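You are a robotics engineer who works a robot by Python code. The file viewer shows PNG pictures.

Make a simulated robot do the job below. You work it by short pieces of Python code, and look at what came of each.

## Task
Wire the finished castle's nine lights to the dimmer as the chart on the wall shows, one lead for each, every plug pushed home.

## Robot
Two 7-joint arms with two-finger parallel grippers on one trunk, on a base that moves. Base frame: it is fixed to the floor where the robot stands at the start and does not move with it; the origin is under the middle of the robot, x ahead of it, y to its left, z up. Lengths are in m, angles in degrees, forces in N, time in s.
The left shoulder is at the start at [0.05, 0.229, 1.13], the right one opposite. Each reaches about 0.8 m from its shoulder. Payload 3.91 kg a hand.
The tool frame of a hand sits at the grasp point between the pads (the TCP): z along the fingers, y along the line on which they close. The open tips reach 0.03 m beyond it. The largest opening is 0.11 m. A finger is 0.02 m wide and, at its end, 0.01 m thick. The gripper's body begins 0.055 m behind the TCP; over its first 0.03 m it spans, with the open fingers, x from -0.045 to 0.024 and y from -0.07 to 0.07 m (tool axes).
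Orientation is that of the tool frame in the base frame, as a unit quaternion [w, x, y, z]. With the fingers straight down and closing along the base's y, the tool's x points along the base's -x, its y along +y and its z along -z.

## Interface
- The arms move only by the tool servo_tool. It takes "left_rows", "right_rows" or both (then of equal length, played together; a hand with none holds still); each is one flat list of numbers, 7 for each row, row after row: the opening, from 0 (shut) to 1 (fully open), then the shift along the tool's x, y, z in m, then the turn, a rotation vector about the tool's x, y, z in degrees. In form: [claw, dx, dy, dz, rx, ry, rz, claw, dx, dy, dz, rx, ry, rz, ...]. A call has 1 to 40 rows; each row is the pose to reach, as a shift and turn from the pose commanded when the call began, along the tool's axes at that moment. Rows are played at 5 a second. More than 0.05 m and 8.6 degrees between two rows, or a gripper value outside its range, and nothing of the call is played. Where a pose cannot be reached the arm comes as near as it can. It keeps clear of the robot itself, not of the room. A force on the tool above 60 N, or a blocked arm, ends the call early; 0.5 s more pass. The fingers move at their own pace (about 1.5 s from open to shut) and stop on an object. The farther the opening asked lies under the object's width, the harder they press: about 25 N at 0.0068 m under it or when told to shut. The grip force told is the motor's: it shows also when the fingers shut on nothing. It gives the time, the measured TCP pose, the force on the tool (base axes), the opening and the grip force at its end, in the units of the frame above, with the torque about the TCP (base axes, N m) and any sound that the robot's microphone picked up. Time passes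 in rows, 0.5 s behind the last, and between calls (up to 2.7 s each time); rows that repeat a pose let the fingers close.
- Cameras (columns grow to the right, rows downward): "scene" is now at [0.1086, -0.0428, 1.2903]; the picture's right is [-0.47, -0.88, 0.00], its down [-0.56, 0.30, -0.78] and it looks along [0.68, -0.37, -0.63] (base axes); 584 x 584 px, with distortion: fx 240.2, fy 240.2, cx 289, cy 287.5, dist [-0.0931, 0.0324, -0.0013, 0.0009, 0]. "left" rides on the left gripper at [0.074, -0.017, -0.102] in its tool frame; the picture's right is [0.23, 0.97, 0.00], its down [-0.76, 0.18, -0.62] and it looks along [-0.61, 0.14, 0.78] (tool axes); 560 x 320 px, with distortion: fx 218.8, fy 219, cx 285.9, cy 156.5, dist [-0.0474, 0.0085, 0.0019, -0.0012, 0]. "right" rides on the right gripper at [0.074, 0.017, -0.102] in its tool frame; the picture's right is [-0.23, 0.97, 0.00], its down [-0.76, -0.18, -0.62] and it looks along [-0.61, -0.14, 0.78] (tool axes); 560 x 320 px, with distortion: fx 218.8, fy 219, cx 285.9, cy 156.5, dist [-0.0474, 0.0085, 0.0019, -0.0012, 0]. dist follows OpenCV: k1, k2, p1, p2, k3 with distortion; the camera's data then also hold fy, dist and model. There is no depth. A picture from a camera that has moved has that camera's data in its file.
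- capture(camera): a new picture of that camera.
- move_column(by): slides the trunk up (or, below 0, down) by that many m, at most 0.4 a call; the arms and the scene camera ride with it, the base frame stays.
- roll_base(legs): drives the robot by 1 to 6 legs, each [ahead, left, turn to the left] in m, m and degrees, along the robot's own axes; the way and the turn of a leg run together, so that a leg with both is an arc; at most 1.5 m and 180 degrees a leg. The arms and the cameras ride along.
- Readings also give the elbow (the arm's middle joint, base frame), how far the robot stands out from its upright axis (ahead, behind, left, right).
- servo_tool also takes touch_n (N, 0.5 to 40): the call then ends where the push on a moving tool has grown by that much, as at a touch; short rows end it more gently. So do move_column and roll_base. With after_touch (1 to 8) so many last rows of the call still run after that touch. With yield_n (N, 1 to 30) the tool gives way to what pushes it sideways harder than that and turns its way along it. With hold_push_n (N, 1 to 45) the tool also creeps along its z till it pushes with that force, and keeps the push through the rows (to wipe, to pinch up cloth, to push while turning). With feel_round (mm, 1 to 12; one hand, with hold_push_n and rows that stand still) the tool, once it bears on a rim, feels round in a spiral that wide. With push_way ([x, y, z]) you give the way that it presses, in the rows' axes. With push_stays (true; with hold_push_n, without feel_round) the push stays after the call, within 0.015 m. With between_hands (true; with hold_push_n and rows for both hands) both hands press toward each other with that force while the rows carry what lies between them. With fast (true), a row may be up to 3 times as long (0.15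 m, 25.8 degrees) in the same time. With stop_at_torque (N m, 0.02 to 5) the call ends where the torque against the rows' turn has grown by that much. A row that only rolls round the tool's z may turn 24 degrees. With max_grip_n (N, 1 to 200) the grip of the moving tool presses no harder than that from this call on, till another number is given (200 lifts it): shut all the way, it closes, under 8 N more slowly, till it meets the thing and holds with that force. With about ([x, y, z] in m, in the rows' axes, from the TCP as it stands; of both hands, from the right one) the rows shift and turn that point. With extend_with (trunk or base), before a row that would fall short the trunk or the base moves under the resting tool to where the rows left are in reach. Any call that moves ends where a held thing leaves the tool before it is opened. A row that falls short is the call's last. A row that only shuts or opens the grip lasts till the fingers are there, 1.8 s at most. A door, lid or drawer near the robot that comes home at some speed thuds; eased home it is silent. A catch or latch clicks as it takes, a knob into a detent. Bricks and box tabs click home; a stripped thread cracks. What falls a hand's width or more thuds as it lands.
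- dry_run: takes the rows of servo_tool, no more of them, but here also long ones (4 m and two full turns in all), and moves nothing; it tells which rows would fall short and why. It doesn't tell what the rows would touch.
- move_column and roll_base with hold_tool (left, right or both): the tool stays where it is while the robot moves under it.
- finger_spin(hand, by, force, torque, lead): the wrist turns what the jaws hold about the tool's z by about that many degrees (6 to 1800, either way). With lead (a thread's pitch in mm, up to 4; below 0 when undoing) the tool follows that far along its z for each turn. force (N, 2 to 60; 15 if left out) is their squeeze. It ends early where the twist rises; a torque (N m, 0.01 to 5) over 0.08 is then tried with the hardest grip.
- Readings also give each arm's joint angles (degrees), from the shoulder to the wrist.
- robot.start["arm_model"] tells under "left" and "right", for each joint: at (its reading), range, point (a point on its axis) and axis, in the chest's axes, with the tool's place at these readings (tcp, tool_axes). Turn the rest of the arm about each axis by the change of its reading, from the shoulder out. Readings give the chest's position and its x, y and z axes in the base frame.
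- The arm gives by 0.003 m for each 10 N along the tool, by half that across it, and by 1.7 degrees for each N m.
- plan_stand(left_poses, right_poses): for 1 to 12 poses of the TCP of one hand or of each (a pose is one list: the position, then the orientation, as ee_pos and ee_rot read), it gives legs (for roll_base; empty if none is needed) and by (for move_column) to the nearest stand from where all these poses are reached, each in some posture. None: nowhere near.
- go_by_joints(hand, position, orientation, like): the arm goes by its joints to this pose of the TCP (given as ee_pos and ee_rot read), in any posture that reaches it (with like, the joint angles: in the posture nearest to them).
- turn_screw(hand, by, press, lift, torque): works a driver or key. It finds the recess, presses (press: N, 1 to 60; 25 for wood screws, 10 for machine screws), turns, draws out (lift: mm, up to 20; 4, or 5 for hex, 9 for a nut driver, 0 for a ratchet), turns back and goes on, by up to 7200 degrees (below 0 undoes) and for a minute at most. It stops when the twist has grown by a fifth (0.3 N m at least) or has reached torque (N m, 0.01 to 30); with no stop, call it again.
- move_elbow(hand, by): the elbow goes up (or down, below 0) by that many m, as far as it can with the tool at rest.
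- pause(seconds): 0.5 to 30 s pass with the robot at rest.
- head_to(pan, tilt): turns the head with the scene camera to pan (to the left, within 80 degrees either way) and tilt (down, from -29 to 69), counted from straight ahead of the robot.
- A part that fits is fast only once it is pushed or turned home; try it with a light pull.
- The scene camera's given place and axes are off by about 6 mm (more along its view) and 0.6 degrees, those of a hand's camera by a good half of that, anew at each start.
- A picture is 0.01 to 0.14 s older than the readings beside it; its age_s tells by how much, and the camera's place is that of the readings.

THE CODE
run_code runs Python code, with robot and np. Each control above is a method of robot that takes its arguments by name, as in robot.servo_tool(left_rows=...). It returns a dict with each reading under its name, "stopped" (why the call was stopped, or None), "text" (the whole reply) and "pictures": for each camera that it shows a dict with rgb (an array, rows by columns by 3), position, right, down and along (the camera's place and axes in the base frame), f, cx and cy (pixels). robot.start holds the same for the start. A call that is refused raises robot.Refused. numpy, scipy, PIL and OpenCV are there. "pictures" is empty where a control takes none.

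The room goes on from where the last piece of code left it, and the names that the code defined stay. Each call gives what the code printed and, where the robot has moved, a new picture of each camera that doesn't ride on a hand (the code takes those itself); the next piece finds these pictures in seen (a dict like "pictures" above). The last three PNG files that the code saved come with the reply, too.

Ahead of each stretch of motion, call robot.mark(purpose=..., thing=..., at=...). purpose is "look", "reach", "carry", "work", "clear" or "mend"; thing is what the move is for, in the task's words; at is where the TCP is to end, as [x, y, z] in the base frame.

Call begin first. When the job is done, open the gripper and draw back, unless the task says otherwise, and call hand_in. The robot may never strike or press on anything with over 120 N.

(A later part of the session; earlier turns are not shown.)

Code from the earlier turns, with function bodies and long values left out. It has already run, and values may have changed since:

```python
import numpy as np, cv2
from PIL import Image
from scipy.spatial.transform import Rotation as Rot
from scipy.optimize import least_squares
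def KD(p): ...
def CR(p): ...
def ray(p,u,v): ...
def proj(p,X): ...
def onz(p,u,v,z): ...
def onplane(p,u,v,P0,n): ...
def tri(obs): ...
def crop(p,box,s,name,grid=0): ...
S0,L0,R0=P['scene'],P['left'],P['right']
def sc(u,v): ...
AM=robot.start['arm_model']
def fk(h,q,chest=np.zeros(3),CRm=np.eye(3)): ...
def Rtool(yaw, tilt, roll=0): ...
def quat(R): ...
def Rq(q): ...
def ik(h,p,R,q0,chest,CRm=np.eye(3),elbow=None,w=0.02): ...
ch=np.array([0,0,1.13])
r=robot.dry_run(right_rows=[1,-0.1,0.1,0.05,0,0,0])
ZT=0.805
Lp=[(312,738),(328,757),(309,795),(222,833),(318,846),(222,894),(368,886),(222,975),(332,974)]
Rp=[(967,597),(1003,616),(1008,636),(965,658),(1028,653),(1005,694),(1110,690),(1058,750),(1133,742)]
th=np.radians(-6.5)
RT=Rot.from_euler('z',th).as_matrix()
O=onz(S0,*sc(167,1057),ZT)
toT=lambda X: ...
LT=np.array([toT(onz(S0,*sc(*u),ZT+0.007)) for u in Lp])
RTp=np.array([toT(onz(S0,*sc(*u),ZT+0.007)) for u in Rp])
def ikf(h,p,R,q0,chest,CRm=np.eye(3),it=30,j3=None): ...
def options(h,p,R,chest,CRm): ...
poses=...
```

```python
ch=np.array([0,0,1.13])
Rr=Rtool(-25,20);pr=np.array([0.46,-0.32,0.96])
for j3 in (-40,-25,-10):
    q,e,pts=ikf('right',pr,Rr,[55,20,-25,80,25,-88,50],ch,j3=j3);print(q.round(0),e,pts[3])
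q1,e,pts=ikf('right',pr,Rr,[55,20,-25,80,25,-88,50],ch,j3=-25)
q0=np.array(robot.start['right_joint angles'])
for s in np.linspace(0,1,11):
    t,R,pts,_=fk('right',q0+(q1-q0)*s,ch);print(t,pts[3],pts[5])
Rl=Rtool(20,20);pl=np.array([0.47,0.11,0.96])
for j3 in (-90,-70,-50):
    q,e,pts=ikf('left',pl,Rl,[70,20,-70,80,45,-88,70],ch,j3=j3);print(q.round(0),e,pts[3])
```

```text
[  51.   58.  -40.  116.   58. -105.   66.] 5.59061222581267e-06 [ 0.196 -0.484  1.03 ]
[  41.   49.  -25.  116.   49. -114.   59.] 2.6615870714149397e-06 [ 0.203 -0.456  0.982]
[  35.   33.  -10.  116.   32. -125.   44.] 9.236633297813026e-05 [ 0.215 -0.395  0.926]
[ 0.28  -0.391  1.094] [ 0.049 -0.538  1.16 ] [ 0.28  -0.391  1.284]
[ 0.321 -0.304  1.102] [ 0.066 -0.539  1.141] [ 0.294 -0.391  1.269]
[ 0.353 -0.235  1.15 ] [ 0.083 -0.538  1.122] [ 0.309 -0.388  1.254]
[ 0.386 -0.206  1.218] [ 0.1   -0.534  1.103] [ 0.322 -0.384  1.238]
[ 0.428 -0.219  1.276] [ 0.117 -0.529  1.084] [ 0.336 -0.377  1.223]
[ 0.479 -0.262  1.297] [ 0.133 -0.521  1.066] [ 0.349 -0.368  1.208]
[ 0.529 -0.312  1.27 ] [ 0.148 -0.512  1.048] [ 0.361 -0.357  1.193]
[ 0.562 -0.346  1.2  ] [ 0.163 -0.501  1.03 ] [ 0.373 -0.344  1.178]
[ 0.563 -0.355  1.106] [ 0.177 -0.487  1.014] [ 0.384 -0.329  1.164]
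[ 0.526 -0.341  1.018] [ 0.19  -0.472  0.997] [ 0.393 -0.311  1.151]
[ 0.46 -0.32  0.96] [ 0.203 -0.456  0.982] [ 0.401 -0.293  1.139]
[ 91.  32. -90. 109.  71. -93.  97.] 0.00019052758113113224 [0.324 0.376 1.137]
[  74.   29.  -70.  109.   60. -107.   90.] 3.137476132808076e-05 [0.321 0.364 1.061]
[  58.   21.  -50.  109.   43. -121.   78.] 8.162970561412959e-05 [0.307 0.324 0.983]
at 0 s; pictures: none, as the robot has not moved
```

```python
from scipy.spatial.transform import Slerp
from scipy.ndimage import gaussian_filter1d
ST=dict(robot.start); CL={'left':1.0,'right':1.0}
def upd(r,show=True):
    for k,v in r.items():
        if k not in('pictures','text'): ST[k]=v
    if show: rep(r)
    return r
def rep(r):
    print('t',r.get('clock'),'stopped:',r.get('stopped'))
    known=set(robot.start.keys())
    ex={k:v for k,v in r.items() if k not in known}
    if ex: print('  extra',ex)
    for h in('left','right'):
        if h+'_ee_pos' in r: print(' ',h,r[h+'_ee_pos'],'F',r[h+'_ft_force'],'op',r[h+'_opening'],r[h+'_finger_force'],'q',np.round(r[h+'_joint angles']),'elb',r[h+'_elbow'])
def pose(h): return np.array(ST[h+'_ee_pos']),Rq(ST[h+'_ee_rot'])
def dense(h,wps,vp=0.035,va=7.0,sm=0.8):
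    # wps: (pos,R,claw[,slow]) ; returns samples evenly spaced in 'row time'
    p0,R0=pose(h);W=[(p0,R0,CL[h])]+[tuple(w) for w in wps]
    T=[0]
    for a,b in zip(W[:-1],W[1:]):
        ang=np.degrees(Rot.from_matrix(a[1].T@b[1]).magnitude())
        v=b[3] if len(b)>3 else vp
        T.append(T[-1]+max(np.linalg.norm(np.array(b[0])-a[0])/v,ang/va,0.3))
    T=np.array(T);t=np.linspace(0,T[-1],400)
    Pp=np.array([np.interp(t,T,[w[0][i] for w in W]) for i in range(3)]).T
    rv=(Rot.from_matrix(R0).inv()*Slerp(T,Rot.from_matrix([w[1] for w in W]))(t)).as_rotvec()
    c=np.interp(t,T,[w[2] for w in W])
    X=np.c_[c,(Pp-p0)@R0,np.degrees(rv)]
    if len(W)>2 and sm>0:
        sg=min(sm/T[-1]*400,60);n=399
        Xe=np.r_[2*X[0]-X[n:0:-1],X,2*X[-1]-X[-2:-n-2:-1]]
        X=gaussian_filter1d(Xe,sg,axis=0)[n:n+400]
    X[:,0]=X[:,0].clip(0,1)
    return X,T[-1]
def ease(n):
    k=min(2.0,n/3);t=np.linspace(0,n,n*20+1);v=np.minimum(1,np.minimum(t,n-t)/k+0.15);s=np.cumsum(v);s=(s-s[0])/(s[-1]-s[0]);return s[20::20]
def mkrows(paths,nmin=2,**kw):
    D={h:dense(h,w,**kw) for h,w in paths.items()}
    n=min(40,max(nmin,int(np.ceil(max(d[1] for d in D.values())+1.6))))
    s=ease(n)*399
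    return {h:np.array([np.interp(s,np.arange(400),D[h][0][:,i]) for i in range(7)]).T for h in D}
def play(rows,show=True,**kw):
    r=robot.servo_tool(**{h+'_rows':[float(x) for x in np.array(v).ravel()] for h,v in rows.items()},**kw)
    for h,v in rows.items(): CL[h]=float(np.array(v)[-1][0])
    return upd(r,show)
def go(paths,nmin=2,vp=0.035,va=7.0,sm=0.8,show=True,dry=False,**kw):
    rows=mkrows(paths,nmin,vp=vp,va=va,sm=sm)
    d=robot.dry_run(**{h+'_rows':[float(x) for x in v.ravel()] for h,v in rows.items()})
    if dry or 'every row is in reach' not in d['text']:
        print('DRY',len(list(rows.values())[0]),d['text'])
        if dry: return rows
        raise RuntimeError('not in reach')
    return play(rows,show,**kw)
def cap(c):
    r=robot.capture(camera=c);upd(r,False);p=dict(r['pictures'][c])
    if c!='scene': p['tp'],p['tR']=pose(c);p['op']=ST[c+'_opening']
    p['cam']=c;return p
def up(p,s,name,box=None):
    im=Image.fromarray(p['rgb']);
    if box: im=im.crop(box)
    im=im.resize((int(im.width*s),int(im.height*s)),Image.BICUBIC);im.save(name)
robot.mark(purpose='reach',thing='first lead',at=[0.48,0.11,0.96])
upd(robot.move_column(by=0.05))
go({'left':[(np.array([0.48,0.11,0.96]),Rtool(20,28),0.3)]})
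Rr=Rtool(-25,28);pr=np.array([0.48,-0.32,0.96])
chn=np.array(ST['chest position']);print(chn)
q1,e,pts=ikf('right',pr,Rr,[55,20,-25,80,25,-88,50],chn,j3=-20);print(q1,pts[3])
Sa=cap('scene');up(Sa,4,'a.png',(130,100,400,300))
```

```text
t 1.2 stopped: None
  left [0.4148, -0.0402, 1.1427] F [1.1, -0.3, -0.9] op 0.1101 0.0 q [ 107.    7.  -83.   84.  106. -101.   80.] elb [0.3455, 0.2451, 1.272]
  right [0.2812, -0.3904, 1.1427] F [0.6, 0.5, -0.4] op 0.1101 0.1 q [  41.   95.  -10.  124.  -68.  113. -144.] elb [0.0487, -0.5409, 1.2117]
t 3.3 stopped: None
  extra {"left joints allow a turn about the tool's z of": [290.0, -100.0]}
  left [0.4798, 0.1104, 0.9608] F [0.3, -0.8, -0.3] op 0.0331 0.1 q [  95.   29. -105.  110.   62.  -83.  106.] elb [0.3281, 0.363, 1.1987]
  right [0.2802, -0.3909, 1.144] F [-0.3, -0.1, 0.3] op 0.1101 0.1 q [  40.   95.   -8.  124.  -68.  113. -144.] elb [0.0527, -0.5364, 1.2113]
[-0.001 -0.     1.178]
[  29.289   41.226  -20.     115.948   30.416 -106.149   51.943] [ 0.182 -0.429  0.98 ]
at 3 s; pictures: scene, a.png
```

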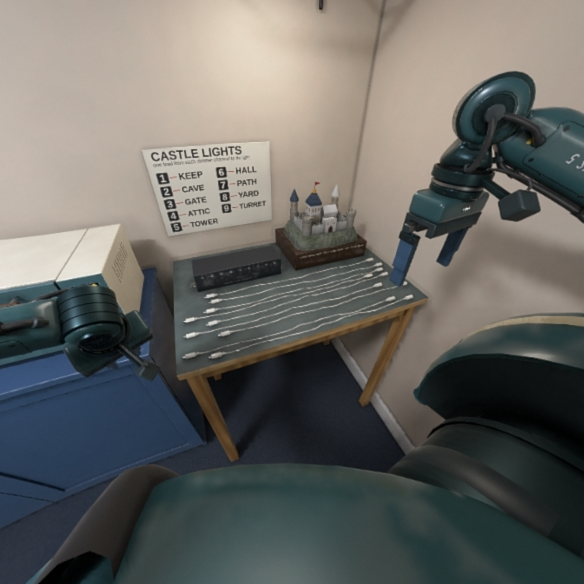

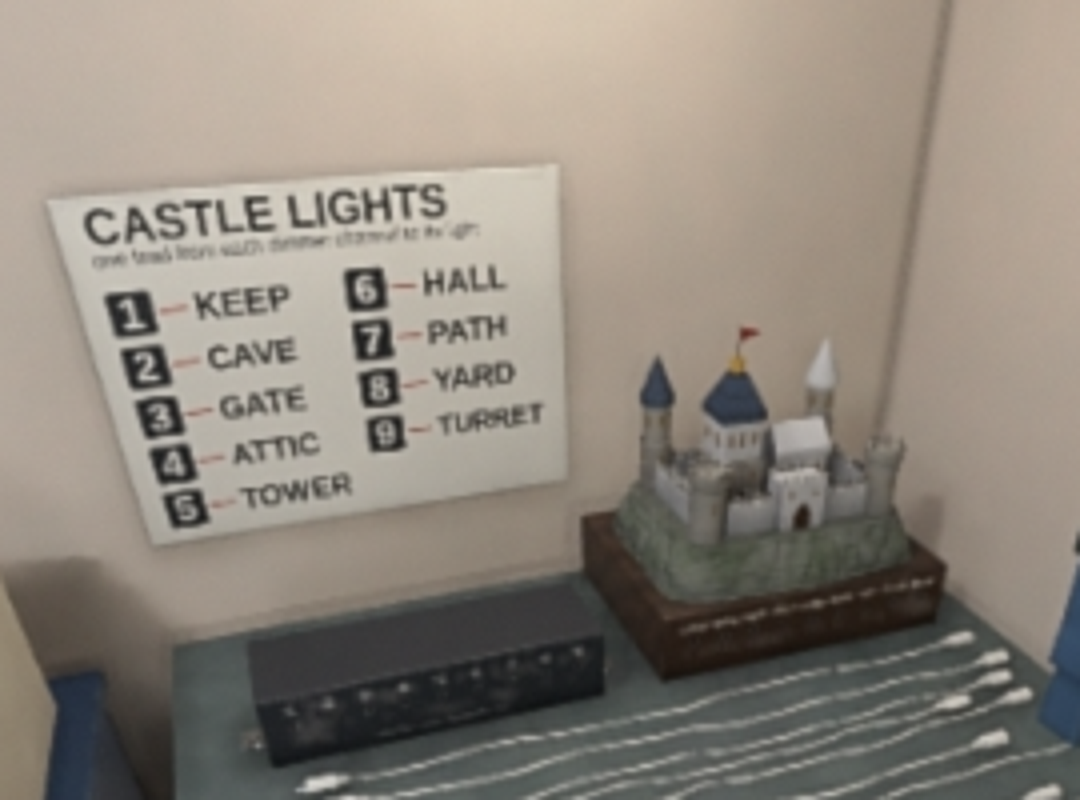

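```python
CHART={1:'KEEP',2:'CAVE',3:'GATE',4:'ATTIC',5:'TOWER',6:'HALL',7:'PATH',8:'YARD',9:'TURRET'}
pr=np.array([0.50,-0.32,0.96])
q1,e,pts=ikf('right',pr,Rr,[55,20,-25,80,25,-88,50],chn,j3=-15);print(q1,pts[3])
robot.mark(purpose='reach',thing='first lead',at=list(pr))
try:
    upd(robot.go_by_joints(hand='right',position=[float(x) for x in pr],orientation=[float(x) for x in quat(Rr)],like=[float(x) for x in q1]))
except robot.Refused as e: print('refused',e)
print(ST['stands out'])
```

```text
[  29.708   32.995  -15.     111.365   22.972 -108.123   43.696] [ 0.196 -0.394  0.959]
t 8.7 stopped: None
  left [0.4798, 0.1104, 0.9612] F [-0.3, -0.4, 0.8] op 0.0331 0.1 q [  95.   29. -106.  110.   62.  -83.  106.] elb [0.3284, 0.3629, 1.2004]
  right [0.5002, -0.3199, 0.96] F [-0.7, 0.1, -0.7] op 0.1101 0.0 q [ 38.  48. -32. 112.  38. -99.  59.] elb [0.1953, -0.4523, 1.0228]
[0.548, 0.295, 0.426, 0.528]
at 9 s; pictures: scene
```

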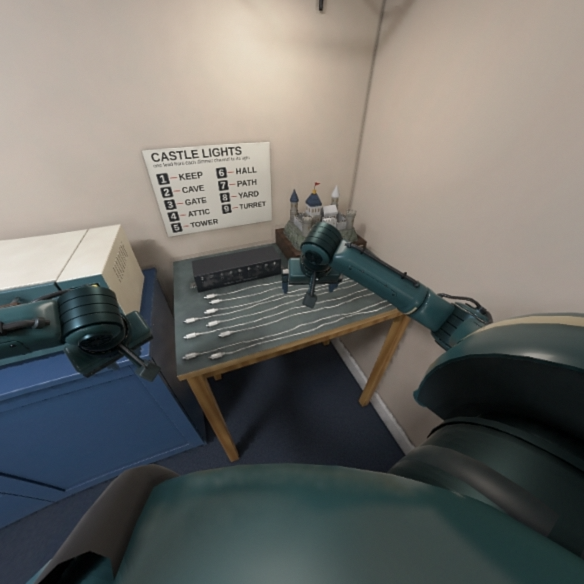

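```python
R1=cap('right');L1=cap('left');Sb=cap('scene')
for p,h in((R0,'right'),(L0,'left')):
    p['tp']=np.array(robot.start[h+'_ee_pos']);p['tR']=Rq(robot.start[h+'_ee_rot']);p['cam']=h
S0['cam']='scene'
up(R1,2.5,'a.png');up(L1,2.5,'b.png');up(Sa,4,'c.png',(150,220,450,470))
```

```text
at 9 s; pictures: a.png, b.png, c.png
```

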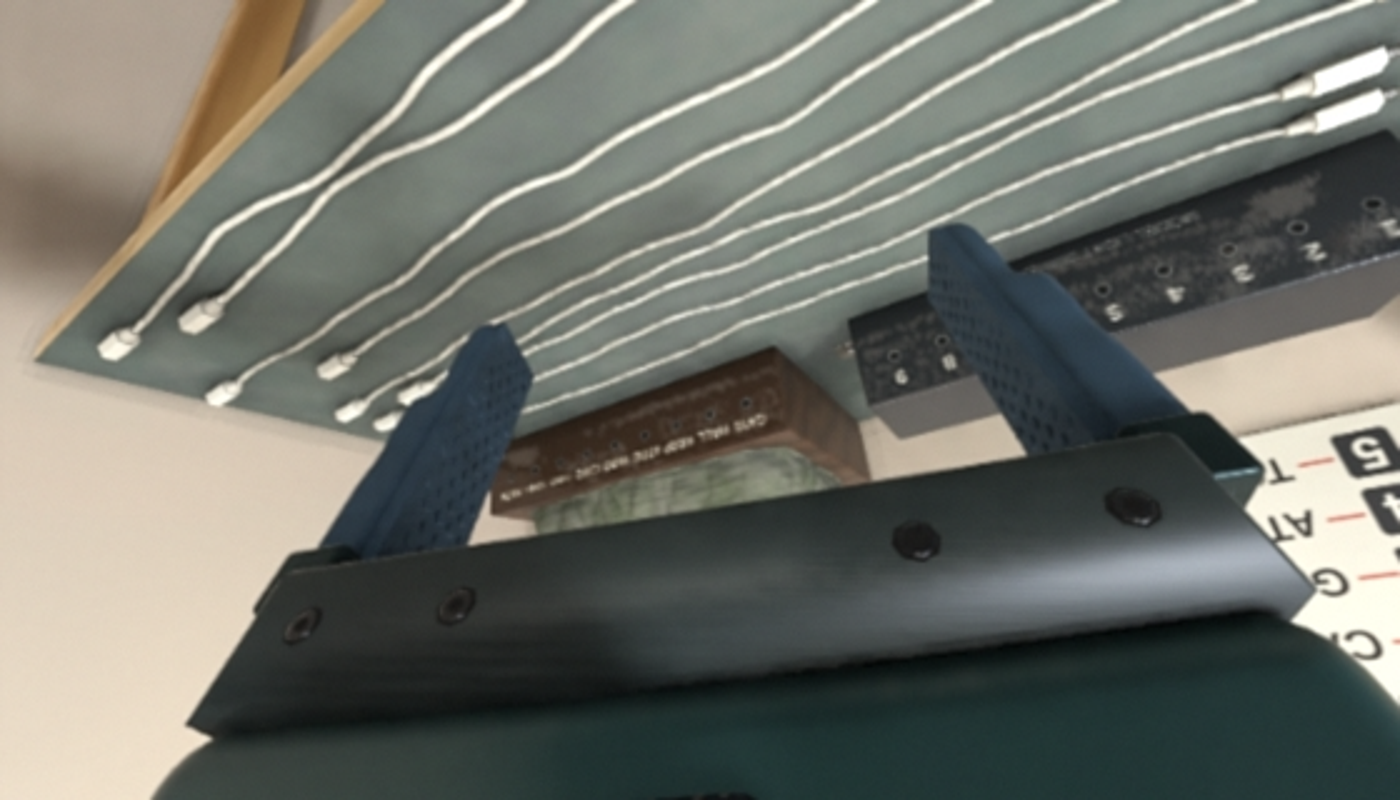

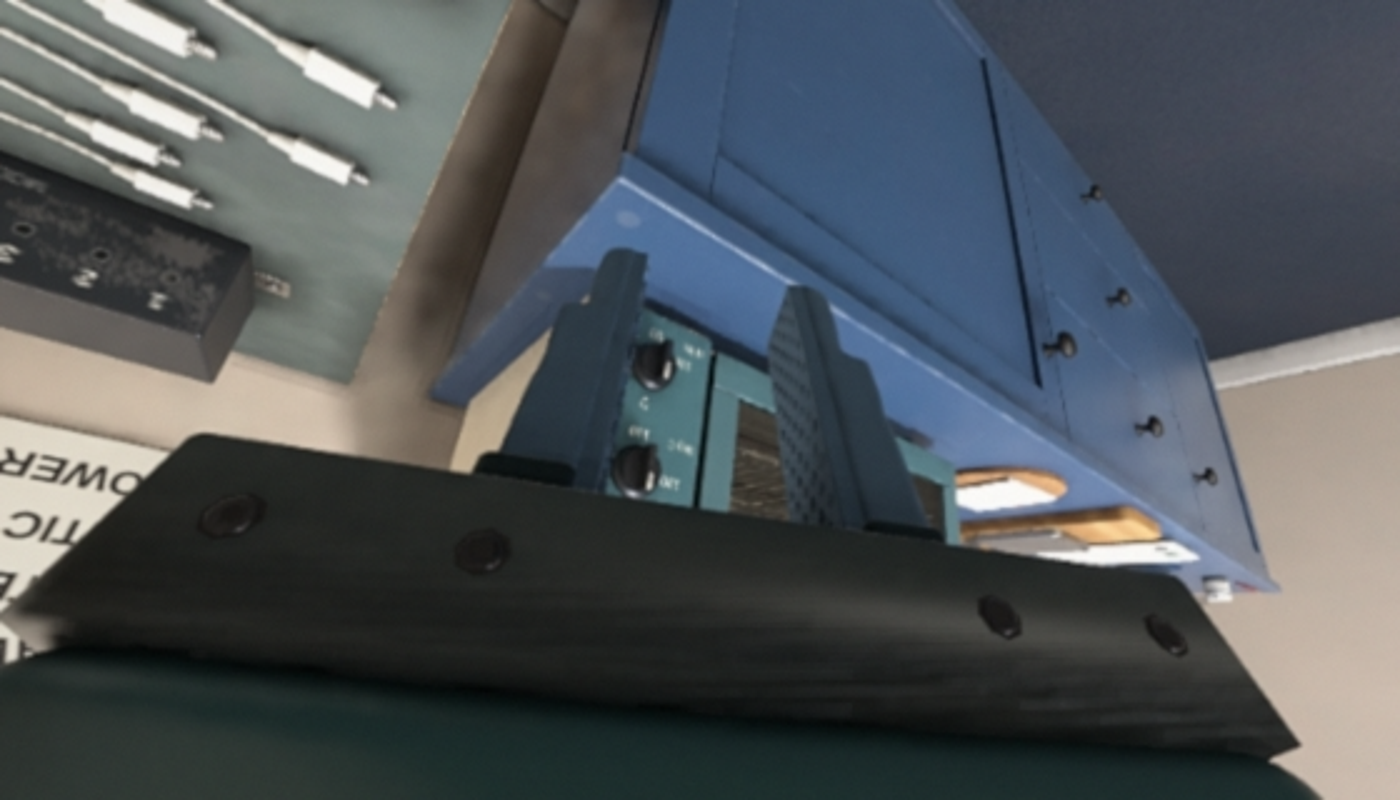

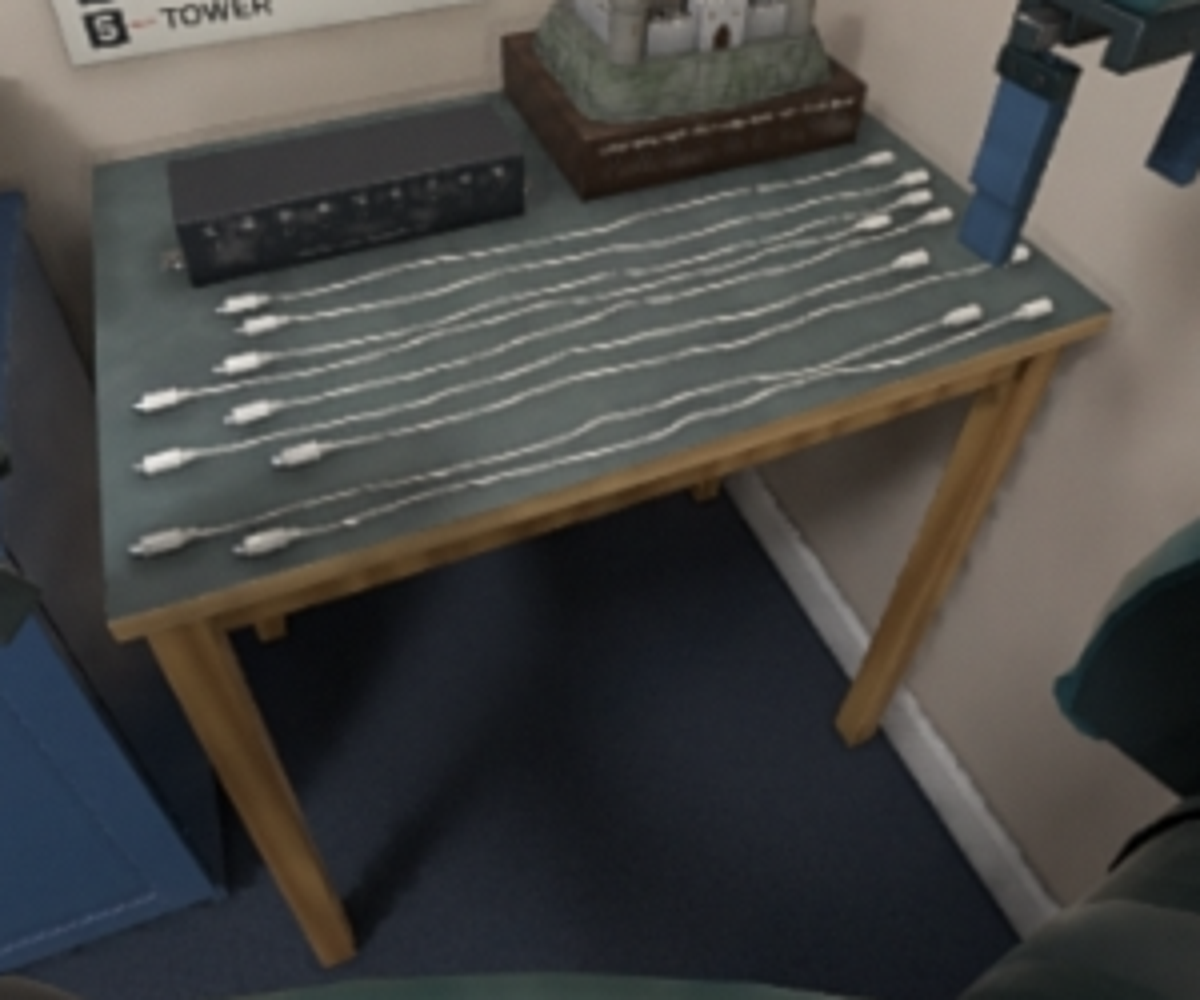

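```python
CAL={c:np.zeros(6) for c in('scene','left','right')}
def fix(p,cal=None):
    c=(cal or CAL)[p['cam']];R=CR(p);q=dict(p)
    q['position']=np.array(p['position'])+R@c[:3];R2=R@Rot.from_rotvec(c[3:]).as_matrix()
    q['right'],q['down'],q['along']=R2.T;return q
def px(U,V,s,x0=0,y0=0): return (U/s-0.5+x0,V/s-0.5+y0)
a_=lambda U,V:(S0,*px(U,V,4,130,100)); c_=lambda U,V:(Sa,*px(U,V,4,150,220))
l0=lambda U,V:(L0,*px(U,V,2)); r0=lambda U,V:(R0,*px(U,V,2)); l1=lambda U,V:(L1,*px(U,V,2.5)); r1=lambda U,V:(R1,*px(U,V,2.5))
OB={'NL':[a_(167,1057),c_(108,624),l0(643,196),r0(1048,217)],
'NR':[a_(1213,747),c_(1111,312),r0(271,293),r1(35,358)],
'FL':[a_(161,605),c_(95,167),l1(350,383)],
'dimLb':[a_(260,722),c_(192,286),l1(250,245),r1(1386,130)],
'dimRb':[a_(605,653),c_(524,214),r1(848,321)],
'dimRt':[a_(603,586),c_(523,156),r1(869,404)],
'dimLt':[a_(243,651),c_(177,224),l1(202,338)],
'casLb':[a_(667,636),c_(586,199),r1(776,346)],
'casRt':[a_(957,522),c_(865,87),r1(492,513)],
'L1':[a_(312,738),c_(243,303),l0(460,370),l1(163,189),r1(1349,110)],
'L2':[a_(328,757),c_(260,324),l0(451,348),l1(126,142),r1(1349,71)],
'L3':[a_(309,795),c_(241,362),l0(476,329),l1(167,113)],
'L4':[a_(222,833),c_(160,400),l0(537,331),l1(322,161)],
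'L5':[a_(318,846),c_(250,412),l0(489,289)],
'L6':[a_(222,894),c_(163,461),l0(557,288),l1(342,80),r0(962,314)],
'L7':[a_(368,886),c_(298,454),l0(475,240)],
'L8':[a_(222,975),c_(160,541),l0(585,233),r0(995,263)],
'L9':[a_(332,974),c_(263,541),l0(529,190),r0(949,249)],
'R9':[a_(1133,742),c_(1037,308),r0(338,309),r1(118,345)],
'R8':[c_(964,316),r1(200,317)],'R7':[c_(1014,255),r1(222,394)],'R6':[a_(1005,694),c_(912,260),r0(417,365),r1(335,367)],
'R5':[a_(1028,653),c_(936,215),r1(350,410),r0(393,412)],'R4':[a_(965,658),c_(875,221),r0(432,398)],
}
def BA(OB,extra=None,sig=0.6):
    names=list(OB);X0=np.array([tri(OB[n])[0] for n in names]);cams=['scene','left','right']
    def f(x):
        cal={c:x[6*i:6*i+6] for i,c in enumerate(cams)};X=x[18:].reshape(-1,3);r=[];cache={}
        for n,Xn in zip(names,X):
            for p,u,v in OB[n]:
                if id(p) not in cache: cache[id(p)]=fix(p,cal)
                r+=list((proj(cache[id(p)],Xn)[0]-(u,v))/sig)
        for c in cams:
            k=1 if c=='scene' else 0.55
            r+=list(cal[c][:3]/(0.005*k))+list(cal[c][3:]/np.radians(0.5*k))
        if extra: r+=extra(dict(zip(names,X)))
        return np.array(r)
    s=least_squares(f,np.r_[np.zeros(18),X0.ravel()],loss='soft_l1',x_scale=0.01)
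    return {c:s.x[6*i:6*i+6] for i,c in enumerate(cams)},dict(zip(names,s.x[18:].reshape(-1,3))),s
def ex(X):
    z=np.array([X[k][2] for k in('NL','NR','FL','dimLb','dimRb','casLb')]);z2=np.array([v[2] for k,v in X.items() if len(k)==2 and k[1].isdigit()])
    return list((z-z.mean())/0.001)+list((z2-z2.mean())/0.001)
cal,X,s=BA(OB,ex);print(np.sqrt(np.mean(s.fun**2)));print({c:(v[:3]*1000,np.degrees(v[3:])) for c,v in cal.items()})
CAL=cal
d=X['NL']-X['NR'];th=-np.arctan2(d[0],d[1]);print(np.degrees(th),X['NL'])
RT=Rot.from_euler('z',th).as_matrix();O=X['NL'].copy();O[2]=0
for k,v in X.items():print(k,toT(v))
for uv in [(1018,938),(885,735),(722,485)]: print('skirting',toT(onz(fix(Sa),*c_(*uv)[1:],0)))
```

```text
1.3156183186339232
{'scene': (array([ 5.128,  0.382, -3.382]), array([-0.107,  0.205, -0.984])), 'left': (array([ 2.832, -0.707,  8.272]), array([0.033, 0.231, 0.068])), 'right': (array([0.525, 2.252, 1.065]), array([-0.071,  0.705,  0.012]))}
-6.048722499931913 [0.485 0.044 0.825]
NL [0.    0.    0.825]
NR [-0.    -0.789  0.824]
FL [ 0.529 -0.003  0.824]
dimLb [ 0.302 -0.08   0.825]
dimRb [ 0.303 -0.375  0.824]
dimRt [ 0.3   -0.374  0.89 ]
dimLt [ 0.306 -0.08   0.89 ]
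casLb [ 0.304 -0.433  0.824]
casRt [ 0.3   -0.735  0.891]
L1 [ 0.257 -0.115  0.833]
L2 [ 0.227 -0.126  0.833]
L3 [ 0.189 -0.106  0.832]
L4 [ 0.171 -0.045  0.833]
L5 [ 0.135 -0.105  0.833]
L6 [ 0.112 -0.042  0.832]
L7 [ 0.085 -0.13   0.833]
L8 [ 0.045 -0.036  0.832]
L9 [ 0.022 -0.096  0.833]
R9 [ 0.021 -0.719  0.833]
R8 [ 0.037 -0.656  0.833]
R7 [ 0.084 -0.753  0.833]
R6 [ 0.112 -0.663  0.833]
R5 [ 0.155 -0.722  0.833]
R4 [ 0.17  -0.665  0.833]
skirting [-0.265 -0.806  0.   ]
skirting [ 0.015 -0.807  0.   ]
skirting [ 0.498 -0.809 -0.   ]
at 9 s; pictures: none, as the robot has not moved
```

```python
ZT=0.824
def simq(h,q,p,R,chest,CRm=np.eye(3),n=30,W=np.ones(7)):
    t0,R0_,_,_=fk(h,q,chest,CRm);sl=Slerp([0,1],Rot.from_matrix([R0_,R]));out=[]
    for s in np.linspace(0,1,n+1)[1:]:
        q,e,pts=ikf(h,t0+(p-t0)*s,sl(s).as_matrix(),q,chest,CRm);out.append(pts[3])
    return q,np.array(out)
print(simq('left',np.array([107,7,-83,84,106,-101,80.]),np.array([0.48,0.11,0.96]),Rtool(20,28),chn)[0])
toW=lambda X:RT@np.array(X,float)+O
goal=toW([-0.32,-0.255,0]);print(goal,np.degrees(th),ST['robot x, y, heading'])
def arcleg(goal,hd):
    x,y,h0=ST['robot x, y, heading'];c=np.array(ST['chest axes'][0]);h0=np.degrees(np.arctan2(c[1],c[0]))
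    d=Rot.from_euler('z',-h0,degrees=True).apply([goal[0]-x,goal[1]-y,0])[:2];a=np.radians(hd-h0)
    if abs(a)<1e-4: return [float(d[0]),float(d[1]),0.]
    V=np.array([[np.sin(a),-(1-np.cos(a))],[1-np.cos(a),np.sin(a)]])/a
    v=np.linalg.solve(V,d);return [float(v[0]),float(v[1]),float(np.degrees(a))]
leg=arcleg(goal,np.degrees(th));print(leg)
robot.mark(purpose='reach',thing='first lead',at=list(toW([0.18,-0.575,0.96])))
upd(robot.roll_base(legs=[leg]))
print(ST['robot x, y, heading'],toT([*ST['robot x, y, heading'][:2],0]),ST['chest axes'],ST['stands out'])
R2=cap('right');L2=cap('left');up(R2,2.5,'a.png');up(L2,2.5,'b.png')
```

```text
[  95.389   29.315 -105.571  110.443   62.215  -82.71   105.634]
[ 0.14  -0.176  0.   ] -6.048722499931913 [-0.0003, 0.0002, -0.3]
[0.14943497896558638, -0.1683722598935604, -6.048722499931913]
t 11.1 stopped: None
  left [0.6278, -0.1149, 0.961] F [0.4, 0.0, -0.2] op 0.0331 0.0 q [  95.   29. -106.  110.   62.  -83.  106.] elb [0.5038, 0.1514, 1.2023]
  right [0.6026, -0.5441, 0.9596] F [-0.3, -0.6, 0.0] op 0.1101 0.1 q [ 38.  48. -32. 112.  38. -99.  59.] elb [0.285, -0.6448, 1.0212]
[0.1356, -0.1718, -6.0] [-0.325 -0.252  0.   ] [[0.9944, -0.1058, 0.0], [0.1058, 0.9944, 0.0003], [0.0, -0.0003, 1.0]] [0.548, 0.295, 0.427, 0.528]
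at 11 s; pictures: scene, a.png, b.png
```

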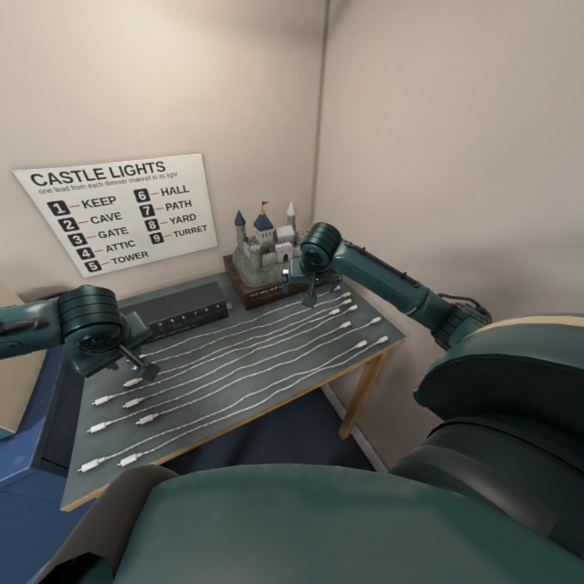

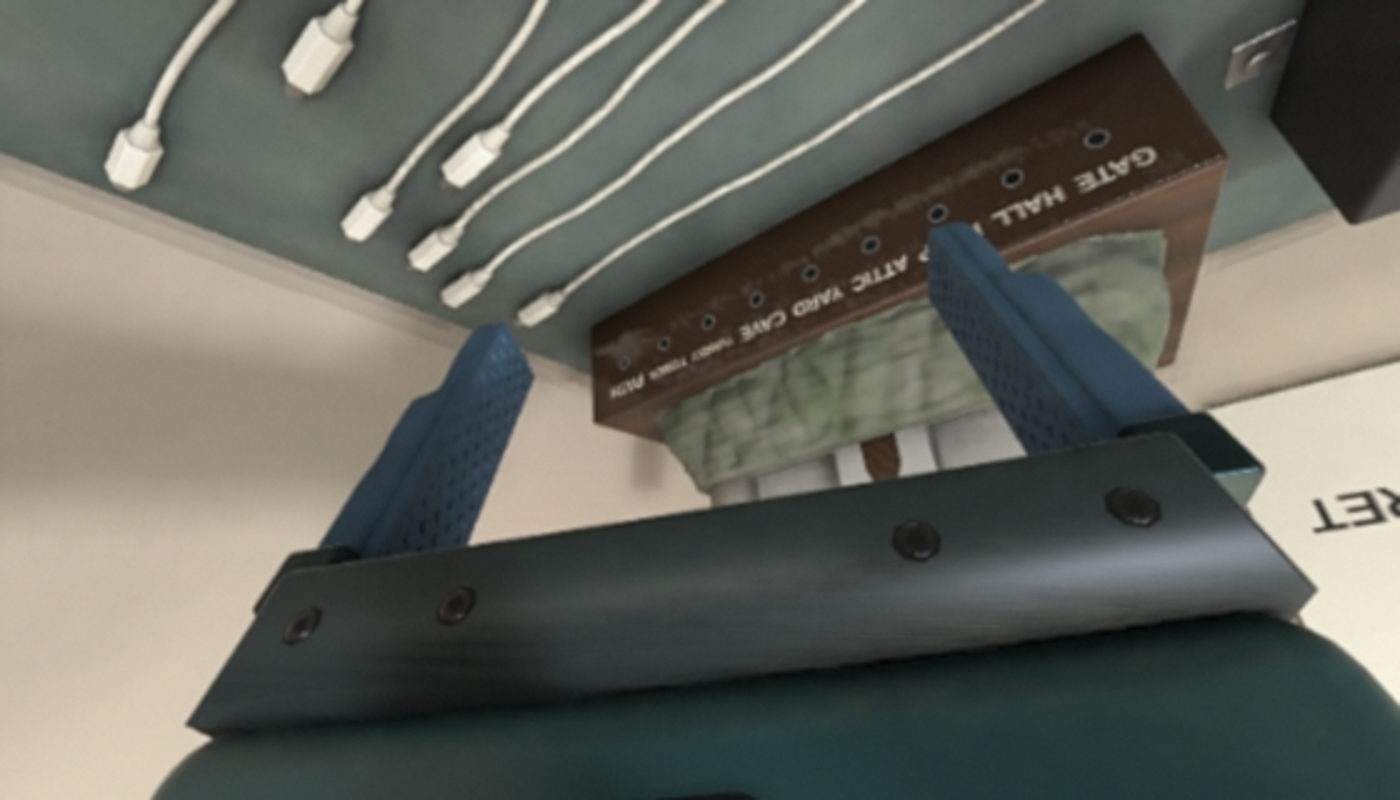

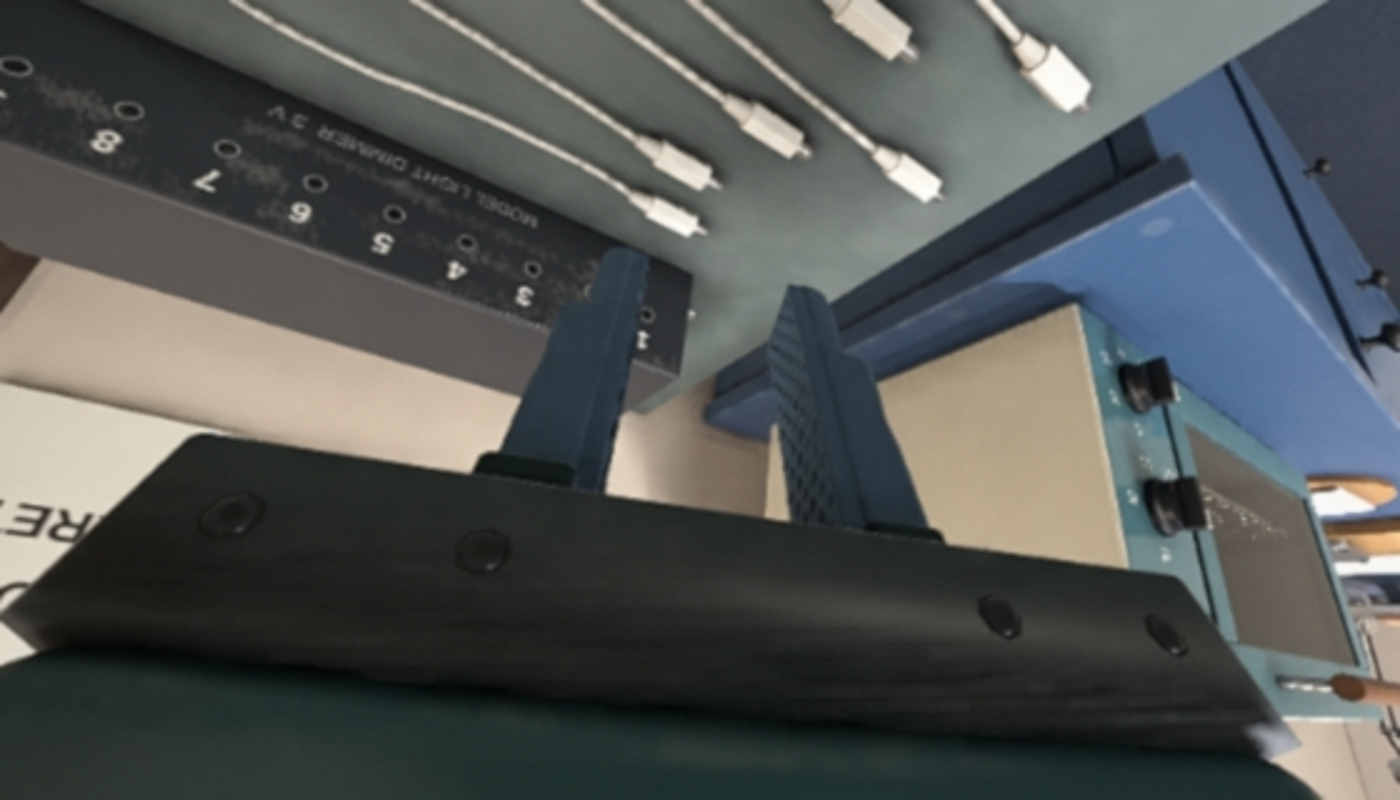

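```python
l2=lambda U,V:(L2,*px(U,V,2.5)); r2=lambda U,V:(R2,*px(U,V,2.5))
OB.update({'d9':[l2(16,67),r1(895,356)],'d8':[l2(128,111),r1(941,341)],'d5':[l2(394,213),r1(1103,289)],'d4':[l2(466,242),r1(1164,270)],'d3':[l2(533,269),r1(1229,249),l1(23,229)],
'd2':[r1(1298,228),l1(101,254)],'d1':[l2(647,315),r1(1373,204),l1(171,277)],
'c1':[r2(1097,138),r1(747,403)],'c2':[r2(1012,177),r1(712,415)],'c4':[r2(870,244),r1(645,437)],'c5':[r2(810,273),r1(616,447)],'c6':[r2(756,299),r1(588,455)]})
OB['casLb'].append(r2(1141,33));OB['casRt'].append(r2(593,423));OB['dimLb'].append(l2(693,275));OB['dimLt'].append(l2(680,373));OB['FL'].append(l2(643,415))
OB['L1'].append(l2(673,217));OB['L2'].append(l2(682,166));OB['L3'].append(l2(771,130));OB['L4'].append(l2(914,177));OB['L6'].append(l2(1056,80))
OB['R7'].append(r2(134,162));OB['R6'].append(r2(318,59));OB['R5'].append(r2(366,216));OB['R4'].append(r2(471,160))
OB['R3']=[r2(432,251),a_(1008,636),c_(915,199),r1(388,420)];OB['R2']=[r2(462,290),a_(1003,616),c_(912,178)];OB['R1']=[r2(538,310),a_(967,597),c_(877,159)]
def ex(X):
    z=np.array([X[k][2] for k in('NL','NR','FL','dimLb','dimRb','casLb')]);z2=np.array([v[2] for k,v in X.items() if len(k)==2 and k[1].isdigit() and k[0] in 'LR'])
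    return list((z-z.mean())/0.001)+list((z2-z2.mean())/0.001)
cal,X,s=BA(OB,ex);print(np.sqrt(np.mean(s.fun**2)));print({c:(v[:3]*1000,np.degrees(v[3:])) for c,v in cal.items()})
CAL=cal
np.set_printoptions(precision=4,suppress=True,linewidth=160)
for k,v in X.items():print(k,toT(v),[ (p['cam'][0],*np.round(proj(fix(p),v)[0]-(u,w),1).tolist()) for p,u,w in OB[k]])
```

```text
1.1655789313094926
{'scene': (array([ 1.634,  3.776, -6.349]), array([ 0.071,  0.423, -0.817])), 'left': (array([ 5.401, -1.08 ,  9.681]), array([-0.087,  0.165,  0.026])), 'right': (array([3.266, 1.413, 0.316]), array([0.001, 0.42 , 0.112]))}
NL [0.0011 0.0024 0.8227] [('s', -0.2, 0.4), ('s', 0.7, 0.1), ('l', -0.8, 1.1), ('r', 0.6, -0.2)]
NR [-0.0019 -0.7898  0.822 ] [('s', -0.1, 0.1), ('s', -0.1, -0.2), ('r', 0.2, 0.6), ('r', -0.4, 0.2)]
FL [ 0.5369 -0.002   0.8225] [('s', -0.2, -0.2), ('s', -0.3, -0.2), ('l', -0.7, 0.3), ('l', 0.4, -0.4)]
dimLb [ 0.3047 -0.0782  0.8234] [('s', 0.1, -0.0), ('s', 0.3, 0.4), ('l', 0.4, 0.1), ('r', 0.1, 0.0), ('l', -0.3, -0.2)]
dimRb [ 0.3038 -0.3744  0.823 ] [('s', -0.4, -0.6), ('s', -0.1, 0.1), ('r', -0.3, -0.2)]
dimRt [ 0.2995 -0.3728  0.8899] [('s', -0.0, 0.2), ('s', 0.0, -0.2), ('r', 0.0, 0.0)]
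dimLt [ 0.3036 -0.0775  0.8895] [('s', -0.8, 0.8), ('s', -0.7, 0.2), ('l', -0.2, -1.2), ('l', -0.3, 1.0)]
casLb [ 0.3029 -0.4311  0.8236] [('s', -1.2, 0.6), ('s', -1.4, 0.7), ('r', -0.2, 0.2), ('r', -0.2, 0.0)]
casRt [ 0.3054 -0.7443  0.8875] [('s', 0.1, -0.0), ('s', 0.5, -0.3), ('r', -0.3, 0.1), ('r', 0.4, -0.3)]
L1 [ 0.2592 -0.1134  0.8316] [('s', -0.7, -0.3), ('s', -0.5, 0.1), ('l', -1.3, -0.4), ('l', 0.3, -0.1), ('r', -0.2, 0.1), ('l', 0.1, -0.2)]
L2 [ 0.2287 -0.1245  0.8311] [('s', 0.3, 0.0), ('s', 0.1, 0.1), ('l', 0.7, 0.2), ('l', -0.1, 0.2), ('r', -0.8, -0.2), ('l', 0.6, 0.0)]
L3 [ 0.192  -0.1049  0.8297] [('s', 0.1, -0.1), ('s', 0.3, 0.1), ('l', 0.2, -0.3), ('l', -0.2, 0.4), ('l', 0.1, -0.0)]
L4 [ 0.1738 -0.0429  0.83  ] [('s', 0.4, -0.4), ('s', 0.1, -0.2), ('l', -0.2, -0.2), ('l', 0.1, 0.3), ('l', 0.2, -0.1)]
L5 [ 0.1365 -0.1033  0.8302] [('s', -0.1, -0.2), ('s', 0.2, 0.3), ('l', 0.0, 0.1)]
L6 [ 0.1149 -0.0396  0.8293] [('s', 0.6, -0.5), ('s', -0.0, -0.2), ('l', -0.3, 0.4), ('l', 0.2, -0.0), ('r', 0.3, 0.6), ('l', 0.2, -0.2)]
L7 [ 0.0864 -0.1281  0.8302] [('s', -0.4, 0.1), ('s', 0.0, 0.1), ('l', -0.3, 0.0)]
L8 [ 0.0465 -0.0338  0.8294] [('s', 0.1, -0.5), ('s', 0.7, -0.1), ('l', 0.2, -0.0), ('r', 0.6, 0.1)]
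L9 [ 0.0229 -0.0939  0.8305] [('s', -1.0, -0.0), ('s', 0.0, 0.1), ('l', -0.0, -0.2), ('r', -0.4, 0.1)]
R9 [ 0.0199 -0.7206  0.8304] [('s', 0.4, 0.2), ('s', -0.5, -0.0), ('r', -0.1, -0.3), ('r', 0.1, 0.1)]
R8 [ 0.0363 -0.6576  0.83  ] [('s', -0.2, -0.4), ('r', -0.1, -0.0)]
R7 [ 0.0841 -0.7569  0.8296] [('s', -0.1, -0.1), ('r', 0.4, 0.3), ('r', -0.2, -0.0)]
R6 [ 0.1126 -0.6649  0.8299] [('s', 0.2, 0.0), ('s', -0.1, -0.3), ('r', 0.1, 0.1), ('r', 0.5, -0.0), ('r', -0.3, 0.0)]
R5 [ 0.1557 -0.7259  0.8307] [('s', 0.2, 0.0), ('s', -0.3, 0.4), ('r', 0.5, 0.5), ('r', -5.4, -8.9), ('r', 0.1, -0.2)]
R4 [ 0.1696 -0.6663  0.8305] [('s', 0.2, -0.0), ('s', -0.3, 0.2), ('r', -0.3, -0.2), ('r', 0.1, -0.0)]
d9 [ 0.3009 -0.3489  0.862 ] [('l', -0.0, 0.0), ('r', -0.0, -0.0)]
d8 [ 0.3021 -0.3189  0.8615] [('l', 0.0, -0.0), ('r', -0.0, 0.1)]
d5 [ 0.3    -0.2258  0.8624] [('l', 0.0, -0.0), ('r', -0.0, 0.0)]
d4 [ 0.3    -0.1951  0.8628] [('l', 0.0, -0.0), ('r', -0.0, 0.0)]
d3 [ 0.3001 -0.1641  0.863 ] [('l', -0.3, -0.2), ('r', 0.3, 0.2), ('l', 0.1, -0.1)]
d2 [ 0.3011 -0.1336  0.8626] [('r', -0.0, -0.1), ('l', -0.0, 0.1)]
d1 [ 0.3017 -0.1026  0.8624] [('l', -0.3, -0.3), ('r', 0.1, -0.1), ('l', 0.1, 0.3)]
c1 [ 0.3014 -0.4606  0.8613] [('r', 0.0, 0.0), ('r', -0.0, -0.0)]
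c2 [ 0.3015 -0.4919  0.8609] [('r', 0.2, 0.2), ('r', -0.3, -0.4)]
c4 [ 0.2979 -0.5536  0.8631] [('r', 0.2, 0.2), ('r', -0.3, -0.3)]
c5 [ 0.298  -0.5844  0.8632] [('r', 0.3, 0.2), ('r', -0.5, -0.4)]
c6 [ 0.2992 -0.6161  0.8622] [('r', 0.2, 0.2), ('r', -0.4, -0.3)]
R3 [ 0.1878 -0.7294  0.8298] [('r', -0.1, -0.4), ('s', 0.1, -0.2), ('s', 0.2, -0.2), ('r', 0.3, 0.8)]
R2 [ 0.2156 -0.7481  0.8304] [('r', 0.3, -0.1), ('s', 0.6, 0.1), ('s', 0.3, 0.2)]
R1 [ 0.2571 -0.7369  0.8303] [('r', 0.3, -0.0), ('s', 0.5, 0.2), ('s', 0.3, 0.1)]
at 11 s; pictures: none, as the robot has not moved
```

```python
OB['R5']=[o for o in OB['R5'] if o[0] is not R0]
def rect(p,org,ex,ey,w,h,res,raw=False):
    # org,ex,ey in base frame; picture col along ex, row along ey
    U,V=np.meshgrid((np.arange(w)+0.5)*res,(np.arange(h)+0.5)*res)
    Xs=np.array(org)+U.reshape(-1,1)*ex+V.reshape(-1,1)*ey
    q=p if raw else fix(p);Xc=(Xs-q['position'])@CR(q);K,D=KD(q)
    x=Xc[:,0]/Xc[:,2];y=Xc[:,1]/Xc[:,2];r2_=x*x+y*y;k=1+D[0]*r2_+D[1]*r2_**2
    u=K[0,0]*(x*k+2*D[2]*x*y+D[3]*(r2_+2*x*x))+K[0,2];v=K[1,1]*(y*k+D[2]*(r2_+2*y*y)+2*D[3]*x*y)+K[1,2]
    bad=(Xc[:,2]<0.01)|(r2_>5);u[bad]=-9
    return cv2.remap(p['rgb'],u.reshape(h,w).astype('f4'),v.reshape(h,w).astype('f4'),cv2.INTER_CUBIC)
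eX,eY,eZ=RT[:,0],RT[:,1],np.array([0,0,1.])
def panel(p,y0,y1,res=0.00025,x=0.301): return rect(p,toW([x,y0,0.895]),-eY,-eZ,int((y0-y1)/res),int(0.08/res),res)
def top(p,x1,x0,y1,y0,res=0.0002,z=0.830): return rect(p,toW([x1,y1,z]),-eY,-eX,int(round((y1-y0)/res)),int(round((x1-x0)/res)),res)
Image.fromarray(np.vstack([panel(R2,-0.42,-0.75),panel(L2,-0.06,-0.39)])).save('a.png')
Image.fromarray(np.vstack([top(L2,0.28,0.16,-0.0,-0.2),top(L1,0.28,0.16,-0.0,-0.2)])).save('b.png')
Image.fromarray(top(R2,0.28,0.06,-0.6,-0.82)).save('c.png')
```

```text
at 11 s; pictures: a.png, b.png, c.png
```

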